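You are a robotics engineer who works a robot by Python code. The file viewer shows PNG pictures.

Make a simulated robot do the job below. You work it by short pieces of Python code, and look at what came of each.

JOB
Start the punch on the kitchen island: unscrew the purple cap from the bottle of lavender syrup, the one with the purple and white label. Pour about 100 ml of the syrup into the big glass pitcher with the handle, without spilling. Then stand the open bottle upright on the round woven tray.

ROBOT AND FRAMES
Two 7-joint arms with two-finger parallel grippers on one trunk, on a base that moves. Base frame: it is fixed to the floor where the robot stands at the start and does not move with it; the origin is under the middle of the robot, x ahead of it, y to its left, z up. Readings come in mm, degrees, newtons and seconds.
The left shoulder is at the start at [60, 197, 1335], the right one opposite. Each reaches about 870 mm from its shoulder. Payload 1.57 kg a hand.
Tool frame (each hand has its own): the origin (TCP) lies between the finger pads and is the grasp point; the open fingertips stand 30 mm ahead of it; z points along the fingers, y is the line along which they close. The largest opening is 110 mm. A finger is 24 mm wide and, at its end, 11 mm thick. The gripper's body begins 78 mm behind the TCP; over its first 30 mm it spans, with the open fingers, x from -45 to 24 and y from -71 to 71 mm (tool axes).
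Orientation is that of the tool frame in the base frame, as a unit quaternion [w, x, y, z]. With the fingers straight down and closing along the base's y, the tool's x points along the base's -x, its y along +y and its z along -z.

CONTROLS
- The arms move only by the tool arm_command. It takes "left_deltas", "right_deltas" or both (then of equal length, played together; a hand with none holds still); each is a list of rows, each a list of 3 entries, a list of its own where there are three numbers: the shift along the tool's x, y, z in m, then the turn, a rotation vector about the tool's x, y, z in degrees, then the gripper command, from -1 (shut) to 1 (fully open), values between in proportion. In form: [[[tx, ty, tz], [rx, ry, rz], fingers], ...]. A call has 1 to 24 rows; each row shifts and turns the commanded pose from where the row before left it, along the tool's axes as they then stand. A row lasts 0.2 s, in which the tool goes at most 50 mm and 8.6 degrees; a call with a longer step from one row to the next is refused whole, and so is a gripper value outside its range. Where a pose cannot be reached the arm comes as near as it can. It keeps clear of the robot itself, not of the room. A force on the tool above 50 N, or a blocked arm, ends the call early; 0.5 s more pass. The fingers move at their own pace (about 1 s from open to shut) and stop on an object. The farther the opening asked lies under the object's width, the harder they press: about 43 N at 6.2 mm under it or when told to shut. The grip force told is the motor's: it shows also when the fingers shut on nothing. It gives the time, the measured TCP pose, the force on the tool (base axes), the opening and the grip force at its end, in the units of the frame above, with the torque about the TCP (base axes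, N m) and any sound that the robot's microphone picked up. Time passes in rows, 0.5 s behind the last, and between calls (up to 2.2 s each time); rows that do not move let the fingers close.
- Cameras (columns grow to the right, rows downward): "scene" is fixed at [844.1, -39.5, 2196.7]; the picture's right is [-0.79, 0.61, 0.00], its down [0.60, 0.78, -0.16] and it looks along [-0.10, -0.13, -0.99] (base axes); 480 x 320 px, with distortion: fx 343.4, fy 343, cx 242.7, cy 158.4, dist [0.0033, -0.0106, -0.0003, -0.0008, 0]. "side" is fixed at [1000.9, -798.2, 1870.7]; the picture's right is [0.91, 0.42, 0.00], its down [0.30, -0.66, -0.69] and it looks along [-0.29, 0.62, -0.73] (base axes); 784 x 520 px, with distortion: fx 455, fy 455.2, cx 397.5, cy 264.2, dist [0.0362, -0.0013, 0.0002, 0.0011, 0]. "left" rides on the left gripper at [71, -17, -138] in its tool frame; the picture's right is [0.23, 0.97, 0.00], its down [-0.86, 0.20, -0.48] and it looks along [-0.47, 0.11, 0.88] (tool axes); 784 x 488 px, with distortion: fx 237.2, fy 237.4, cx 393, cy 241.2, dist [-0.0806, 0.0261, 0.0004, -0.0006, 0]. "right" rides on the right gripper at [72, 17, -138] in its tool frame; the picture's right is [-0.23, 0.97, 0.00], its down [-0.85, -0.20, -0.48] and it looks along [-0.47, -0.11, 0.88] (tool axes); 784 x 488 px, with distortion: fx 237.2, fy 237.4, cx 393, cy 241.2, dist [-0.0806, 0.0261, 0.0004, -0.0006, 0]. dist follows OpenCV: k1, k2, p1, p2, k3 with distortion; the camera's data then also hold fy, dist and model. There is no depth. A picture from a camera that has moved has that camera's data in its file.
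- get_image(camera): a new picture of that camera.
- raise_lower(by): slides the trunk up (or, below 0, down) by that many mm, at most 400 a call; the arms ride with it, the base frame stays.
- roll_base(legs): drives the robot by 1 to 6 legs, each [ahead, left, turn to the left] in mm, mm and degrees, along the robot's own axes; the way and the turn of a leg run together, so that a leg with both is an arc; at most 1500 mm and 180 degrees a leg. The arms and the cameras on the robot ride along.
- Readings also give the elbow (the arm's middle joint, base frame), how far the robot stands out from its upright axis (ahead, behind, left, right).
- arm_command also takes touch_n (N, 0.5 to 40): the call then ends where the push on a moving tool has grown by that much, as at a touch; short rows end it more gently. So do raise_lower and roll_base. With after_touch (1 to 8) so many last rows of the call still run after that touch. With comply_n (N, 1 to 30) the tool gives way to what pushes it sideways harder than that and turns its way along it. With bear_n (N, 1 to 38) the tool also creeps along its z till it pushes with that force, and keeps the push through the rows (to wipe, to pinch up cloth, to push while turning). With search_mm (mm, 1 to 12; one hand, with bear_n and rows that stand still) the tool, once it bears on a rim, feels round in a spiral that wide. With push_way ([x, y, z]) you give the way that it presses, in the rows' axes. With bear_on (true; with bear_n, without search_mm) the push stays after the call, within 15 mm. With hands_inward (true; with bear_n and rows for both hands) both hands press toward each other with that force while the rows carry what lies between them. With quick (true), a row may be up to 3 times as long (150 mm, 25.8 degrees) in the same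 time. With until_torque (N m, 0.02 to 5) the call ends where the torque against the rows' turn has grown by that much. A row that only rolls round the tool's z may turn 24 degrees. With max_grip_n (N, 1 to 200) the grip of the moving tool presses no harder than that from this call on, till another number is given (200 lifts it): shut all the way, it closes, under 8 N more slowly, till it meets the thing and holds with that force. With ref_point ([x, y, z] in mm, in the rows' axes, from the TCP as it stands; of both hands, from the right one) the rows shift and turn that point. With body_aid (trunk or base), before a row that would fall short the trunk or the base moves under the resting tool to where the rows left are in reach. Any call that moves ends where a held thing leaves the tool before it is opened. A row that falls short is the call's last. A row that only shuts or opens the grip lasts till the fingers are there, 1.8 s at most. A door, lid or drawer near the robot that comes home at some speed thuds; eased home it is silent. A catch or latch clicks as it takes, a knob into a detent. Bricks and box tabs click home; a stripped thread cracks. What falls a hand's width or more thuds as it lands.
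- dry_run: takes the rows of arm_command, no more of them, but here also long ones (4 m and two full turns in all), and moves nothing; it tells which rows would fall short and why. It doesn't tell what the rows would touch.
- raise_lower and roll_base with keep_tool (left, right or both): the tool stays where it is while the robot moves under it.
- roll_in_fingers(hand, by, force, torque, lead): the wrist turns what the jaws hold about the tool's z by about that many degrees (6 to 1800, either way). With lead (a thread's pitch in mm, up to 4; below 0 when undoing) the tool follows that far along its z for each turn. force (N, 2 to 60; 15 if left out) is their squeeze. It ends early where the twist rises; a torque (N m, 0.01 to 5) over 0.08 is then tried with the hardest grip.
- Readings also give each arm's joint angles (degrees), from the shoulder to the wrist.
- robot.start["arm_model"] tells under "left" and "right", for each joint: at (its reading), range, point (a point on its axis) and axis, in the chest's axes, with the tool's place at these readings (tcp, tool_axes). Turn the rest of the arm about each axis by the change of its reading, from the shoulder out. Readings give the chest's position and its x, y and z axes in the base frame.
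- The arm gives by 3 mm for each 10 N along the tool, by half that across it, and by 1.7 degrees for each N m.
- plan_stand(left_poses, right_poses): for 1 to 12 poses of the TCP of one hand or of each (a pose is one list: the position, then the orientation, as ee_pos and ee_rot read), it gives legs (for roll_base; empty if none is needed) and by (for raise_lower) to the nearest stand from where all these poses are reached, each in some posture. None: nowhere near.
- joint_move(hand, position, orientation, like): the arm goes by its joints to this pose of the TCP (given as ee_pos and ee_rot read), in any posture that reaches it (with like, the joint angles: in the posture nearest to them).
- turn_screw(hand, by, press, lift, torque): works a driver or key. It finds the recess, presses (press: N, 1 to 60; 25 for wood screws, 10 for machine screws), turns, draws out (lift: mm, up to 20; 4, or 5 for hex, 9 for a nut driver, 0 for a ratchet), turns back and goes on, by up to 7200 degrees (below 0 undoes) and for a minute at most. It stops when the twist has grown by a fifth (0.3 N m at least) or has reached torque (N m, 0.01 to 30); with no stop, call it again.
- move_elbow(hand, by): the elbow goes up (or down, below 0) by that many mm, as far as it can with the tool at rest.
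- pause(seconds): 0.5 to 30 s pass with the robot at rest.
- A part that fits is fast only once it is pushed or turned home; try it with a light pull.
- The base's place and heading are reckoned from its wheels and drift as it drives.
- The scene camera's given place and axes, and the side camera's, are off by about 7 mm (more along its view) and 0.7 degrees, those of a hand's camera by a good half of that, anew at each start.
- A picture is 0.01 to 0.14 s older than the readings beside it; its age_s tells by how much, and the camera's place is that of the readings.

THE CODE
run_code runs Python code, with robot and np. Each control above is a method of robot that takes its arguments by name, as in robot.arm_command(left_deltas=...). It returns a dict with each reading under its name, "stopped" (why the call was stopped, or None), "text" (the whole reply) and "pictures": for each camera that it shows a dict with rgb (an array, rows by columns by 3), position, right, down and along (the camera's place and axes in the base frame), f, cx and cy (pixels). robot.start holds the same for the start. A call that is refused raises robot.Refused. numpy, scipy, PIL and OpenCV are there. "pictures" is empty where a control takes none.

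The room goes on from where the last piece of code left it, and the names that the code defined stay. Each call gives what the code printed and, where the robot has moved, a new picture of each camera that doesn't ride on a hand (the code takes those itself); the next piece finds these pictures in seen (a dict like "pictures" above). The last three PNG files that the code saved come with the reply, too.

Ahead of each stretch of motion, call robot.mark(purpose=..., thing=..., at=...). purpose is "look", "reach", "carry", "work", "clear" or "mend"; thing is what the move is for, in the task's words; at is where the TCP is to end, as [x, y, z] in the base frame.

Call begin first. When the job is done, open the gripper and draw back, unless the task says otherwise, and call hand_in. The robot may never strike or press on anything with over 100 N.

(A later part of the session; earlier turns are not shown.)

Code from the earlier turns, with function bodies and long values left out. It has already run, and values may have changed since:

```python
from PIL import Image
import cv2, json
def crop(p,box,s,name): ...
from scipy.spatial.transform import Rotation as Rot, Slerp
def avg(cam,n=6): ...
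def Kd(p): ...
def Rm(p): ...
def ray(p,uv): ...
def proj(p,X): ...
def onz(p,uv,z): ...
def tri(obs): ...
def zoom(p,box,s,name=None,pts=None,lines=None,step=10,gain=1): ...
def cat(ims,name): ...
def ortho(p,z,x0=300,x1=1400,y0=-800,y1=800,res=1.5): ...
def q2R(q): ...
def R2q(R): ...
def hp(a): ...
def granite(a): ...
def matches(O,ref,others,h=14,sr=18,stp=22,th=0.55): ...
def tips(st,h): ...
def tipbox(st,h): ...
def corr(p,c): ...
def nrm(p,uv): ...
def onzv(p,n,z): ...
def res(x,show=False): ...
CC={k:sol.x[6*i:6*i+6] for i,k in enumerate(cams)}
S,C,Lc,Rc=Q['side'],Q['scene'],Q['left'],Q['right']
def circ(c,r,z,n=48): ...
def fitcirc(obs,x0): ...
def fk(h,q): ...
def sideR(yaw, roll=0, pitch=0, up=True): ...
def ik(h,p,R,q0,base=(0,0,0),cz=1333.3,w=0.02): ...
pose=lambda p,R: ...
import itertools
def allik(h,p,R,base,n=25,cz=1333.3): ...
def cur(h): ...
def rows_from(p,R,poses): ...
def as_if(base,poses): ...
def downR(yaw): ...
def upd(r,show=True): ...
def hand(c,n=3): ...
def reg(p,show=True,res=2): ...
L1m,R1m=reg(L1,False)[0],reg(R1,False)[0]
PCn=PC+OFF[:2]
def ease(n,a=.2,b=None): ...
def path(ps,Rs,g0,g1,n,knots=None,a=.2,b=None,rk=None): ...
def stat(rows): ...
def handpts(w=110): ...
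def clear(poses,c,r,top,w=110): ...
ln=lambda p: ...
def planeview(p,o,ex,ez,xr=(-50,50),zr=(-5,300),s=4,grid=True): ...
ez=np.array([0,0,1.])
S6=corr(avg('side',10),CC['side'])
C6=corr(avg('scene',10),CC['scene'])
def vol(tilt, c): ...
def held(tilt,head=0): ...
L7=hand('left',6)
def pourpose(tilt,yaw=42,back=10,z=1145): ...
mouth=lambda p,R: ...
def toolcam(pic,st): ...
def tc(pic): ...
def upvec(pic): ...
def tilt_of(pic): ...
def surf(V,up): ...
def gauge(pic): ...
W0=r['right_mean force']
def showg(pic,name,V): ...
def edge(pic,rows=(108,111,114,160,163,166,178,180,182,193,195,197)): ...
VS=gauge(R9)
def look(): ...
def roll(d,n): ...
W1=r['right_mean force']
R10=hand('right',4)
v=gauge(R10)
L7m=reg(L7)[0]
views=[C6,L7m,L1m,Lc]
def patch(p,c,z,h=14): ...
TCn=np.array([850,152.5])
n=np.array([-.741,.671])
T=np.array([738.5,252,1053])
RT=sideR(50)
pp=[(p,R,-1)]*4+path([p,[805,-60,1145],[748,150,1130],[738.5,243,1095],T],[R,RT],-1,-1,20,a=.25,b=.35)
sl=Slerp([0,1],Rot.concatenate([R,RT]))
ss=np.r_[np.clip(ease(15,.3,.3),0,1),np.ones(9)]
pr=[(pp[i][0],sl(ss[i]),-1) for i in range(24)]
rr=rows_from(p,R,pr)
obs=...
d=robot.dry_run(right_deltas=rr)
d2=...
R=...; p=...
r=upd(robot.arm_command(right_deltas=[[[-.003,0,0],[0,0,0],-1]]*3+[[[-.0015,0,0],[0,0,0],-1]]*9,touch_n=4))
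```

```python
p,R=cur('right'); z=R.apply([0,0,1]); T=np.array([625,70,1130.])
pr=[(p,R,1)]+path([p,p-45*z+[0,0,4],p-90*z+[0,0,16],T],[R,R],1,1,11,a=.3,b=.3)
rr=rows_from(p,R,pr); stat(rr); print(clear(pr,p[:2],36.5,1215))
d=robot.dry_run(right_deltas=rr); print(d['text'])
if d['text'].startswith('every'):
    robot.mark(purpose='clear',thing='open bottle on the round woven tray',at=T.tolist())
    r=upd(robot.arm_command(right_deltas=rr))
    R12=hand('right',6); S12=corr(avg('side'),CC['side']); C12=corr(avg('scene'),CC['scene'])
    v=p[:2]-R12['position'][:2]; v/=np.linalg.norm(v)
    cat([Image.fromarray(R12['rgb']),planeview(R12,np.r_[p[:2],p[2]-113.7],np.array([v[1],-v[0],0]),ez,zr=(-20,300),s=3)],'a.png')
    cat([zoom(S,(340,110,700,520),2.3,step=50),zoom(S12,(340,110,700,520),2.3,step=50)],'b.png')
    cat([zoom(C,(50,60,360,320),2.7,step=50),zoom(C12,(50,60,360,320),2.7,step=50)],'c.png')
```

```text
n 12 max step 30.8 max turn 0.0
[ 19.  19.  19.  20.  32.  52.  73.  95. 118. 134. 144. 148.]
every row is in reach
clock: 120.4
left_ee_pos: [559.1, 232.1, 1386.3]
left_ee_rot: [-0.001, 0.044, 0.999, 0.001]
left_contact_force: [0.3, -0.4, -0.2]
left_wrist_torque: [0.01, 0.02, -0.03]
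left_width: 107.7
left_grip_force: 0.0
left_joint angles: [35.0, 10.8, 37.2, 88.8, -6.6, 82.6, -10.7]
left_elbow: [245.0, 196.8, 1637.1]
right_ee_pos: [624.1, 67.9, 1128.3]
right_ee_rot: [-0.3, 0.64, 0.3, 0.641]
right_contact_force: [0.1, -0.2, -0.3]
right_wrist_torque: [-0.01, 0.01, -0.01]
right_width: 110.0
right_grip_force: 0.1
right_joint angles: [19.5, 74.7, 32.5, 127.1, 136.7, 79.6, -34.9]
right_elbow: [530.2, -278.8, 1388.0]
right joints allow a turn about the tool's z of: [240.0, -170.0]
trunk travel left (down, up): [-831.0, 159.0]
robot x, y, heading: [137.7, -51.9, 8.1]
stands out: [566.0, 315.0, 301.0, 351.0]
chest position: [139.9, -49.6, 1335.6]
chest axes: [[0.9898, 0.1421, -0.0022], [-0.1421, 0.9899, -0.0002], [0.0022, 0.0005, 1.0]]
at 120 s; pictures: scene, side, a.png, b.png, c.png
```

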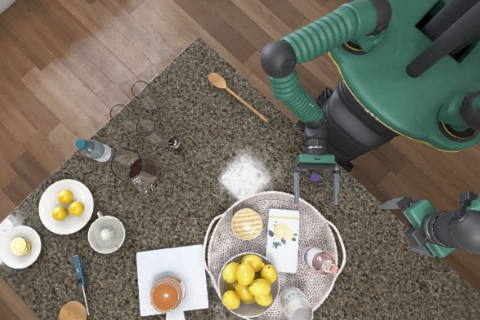

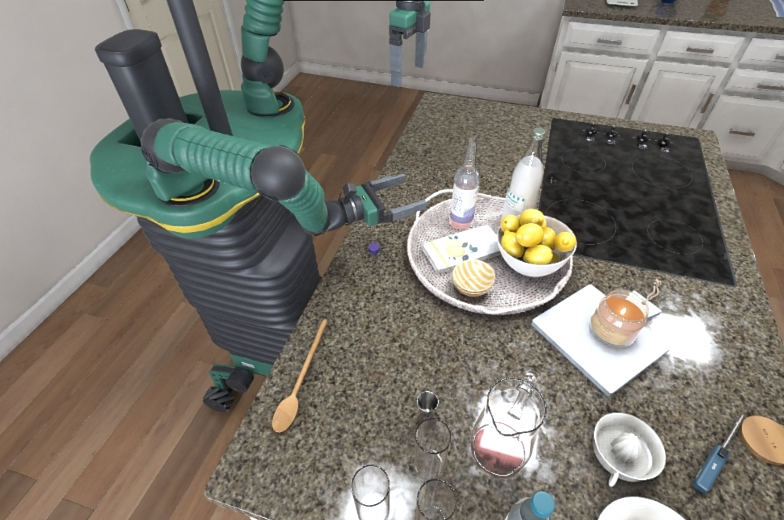

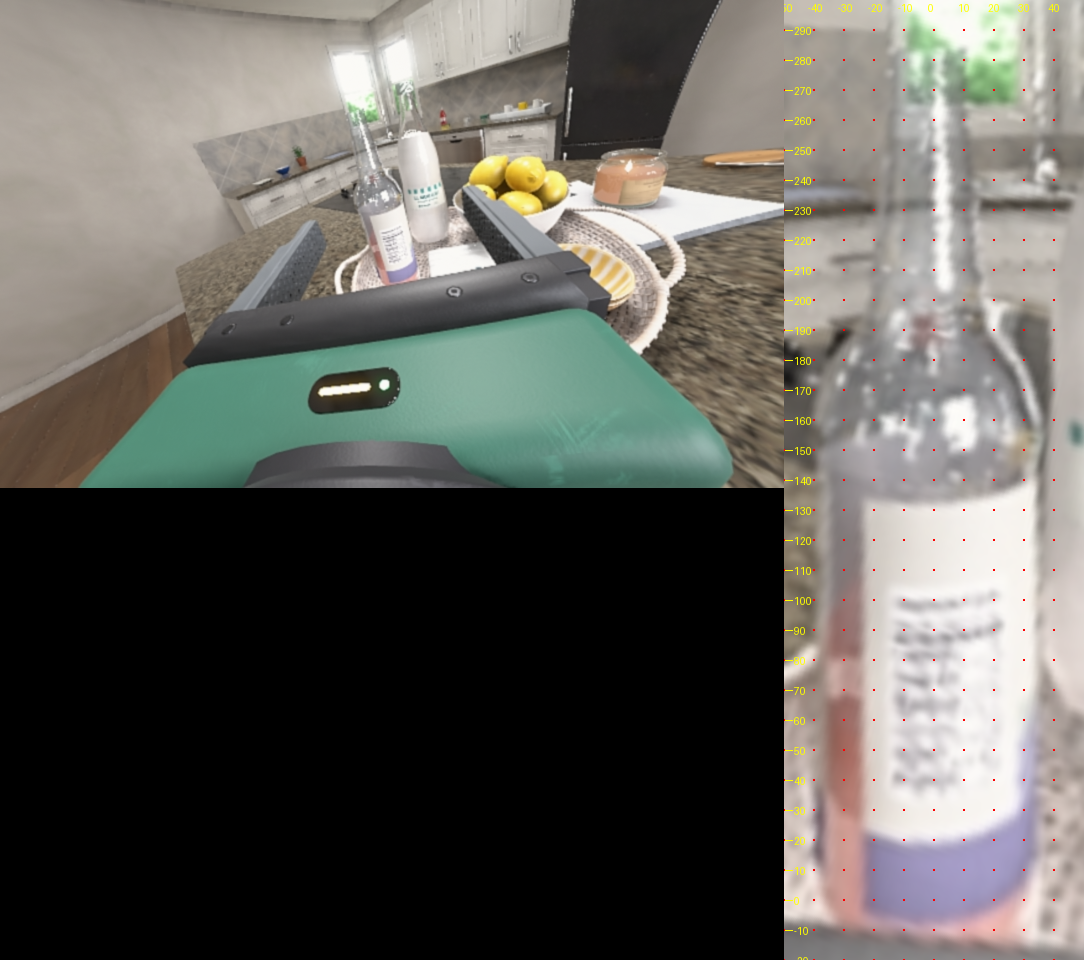

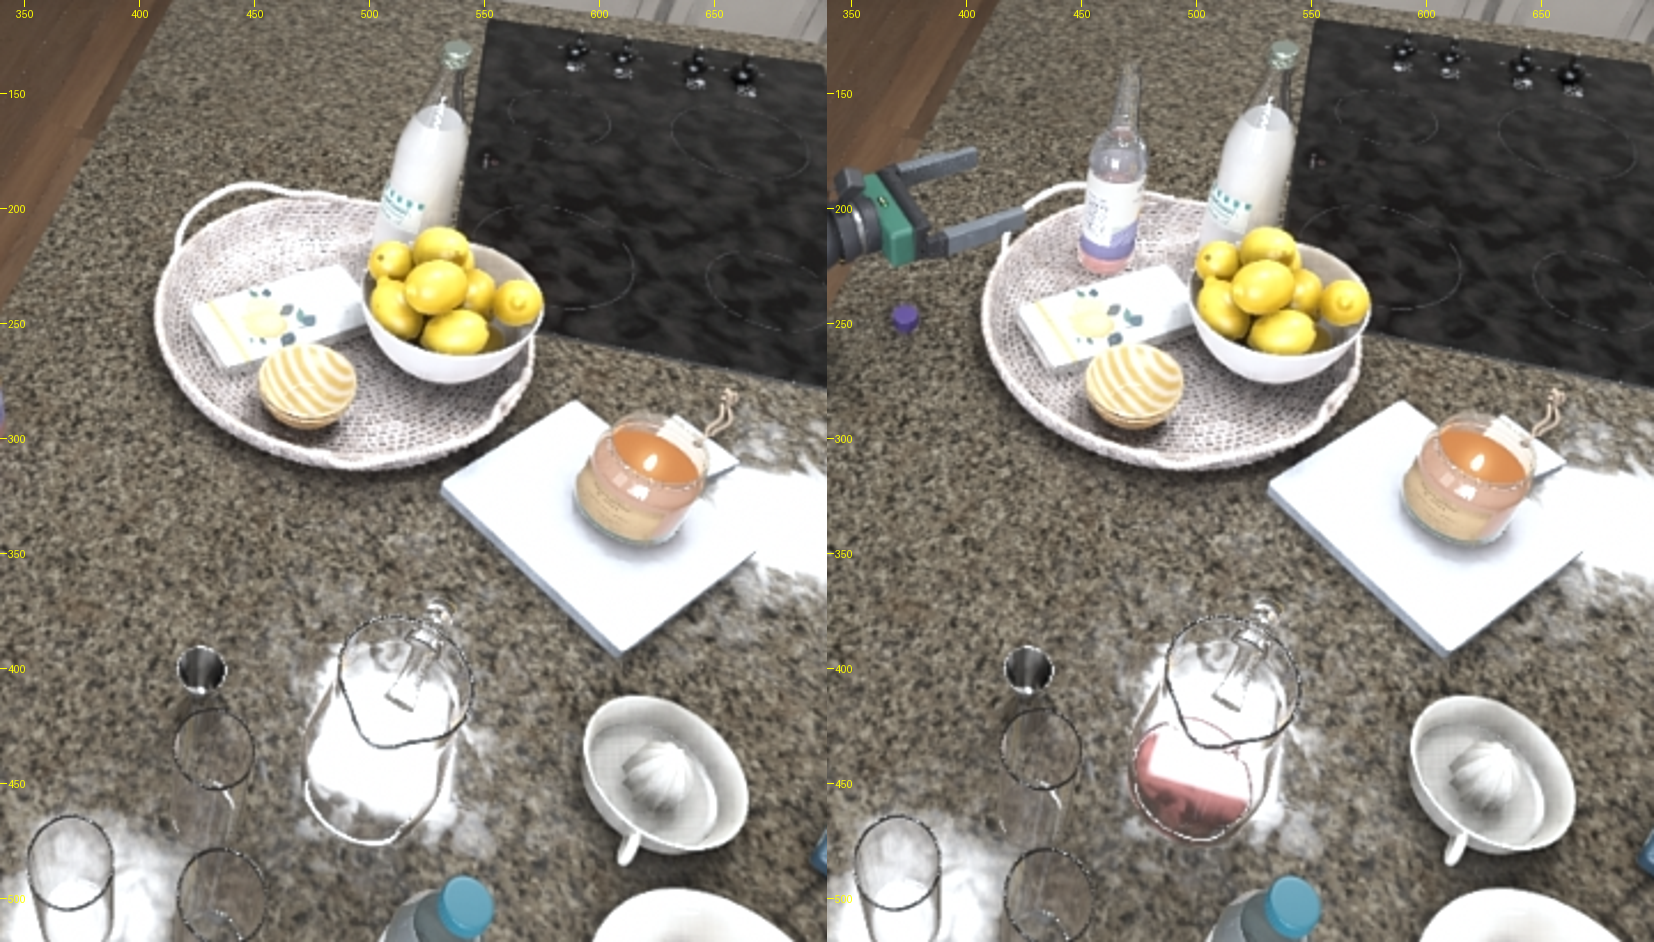

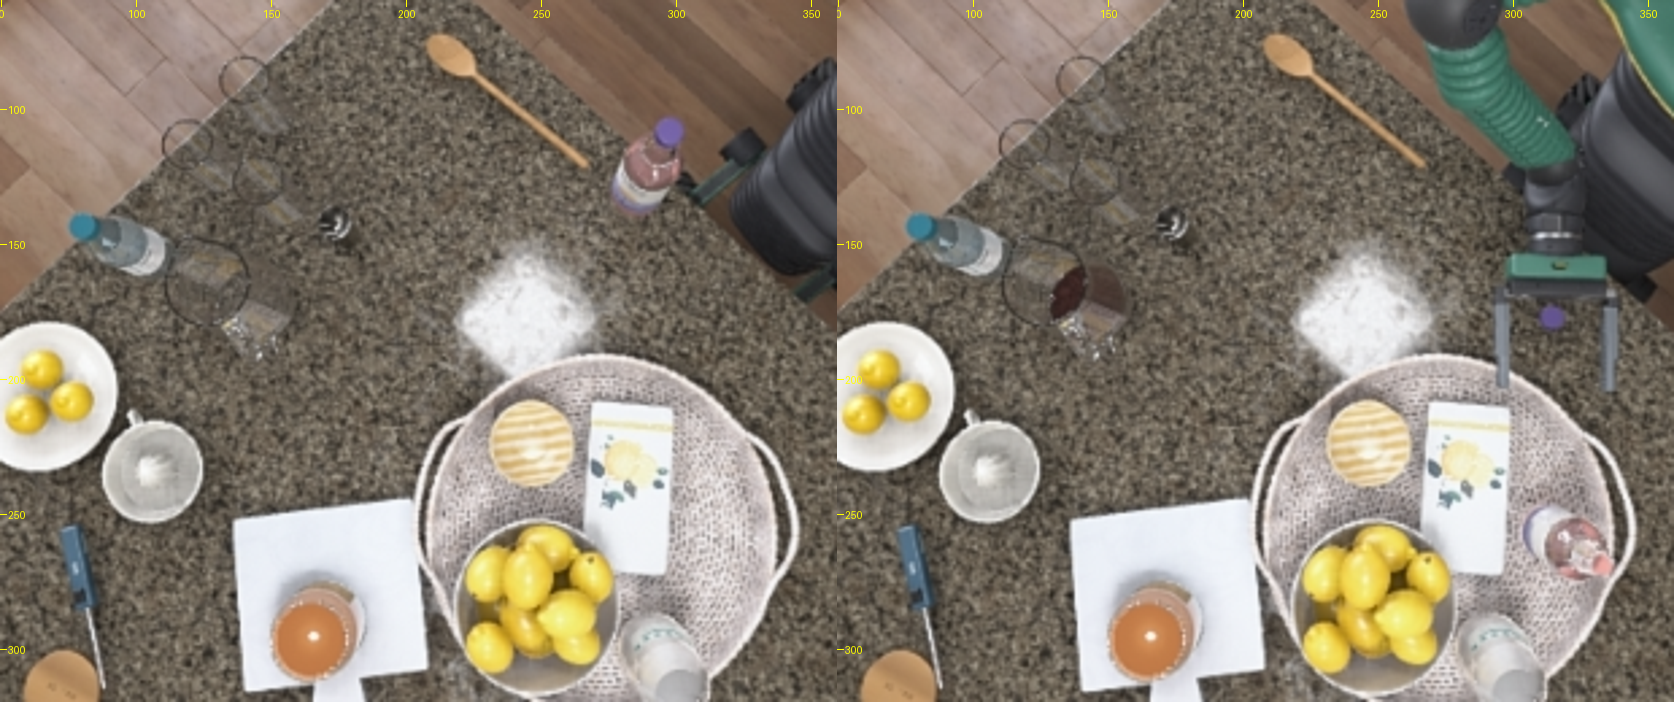

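Request:
hand_in()

```text
Handed in.
```

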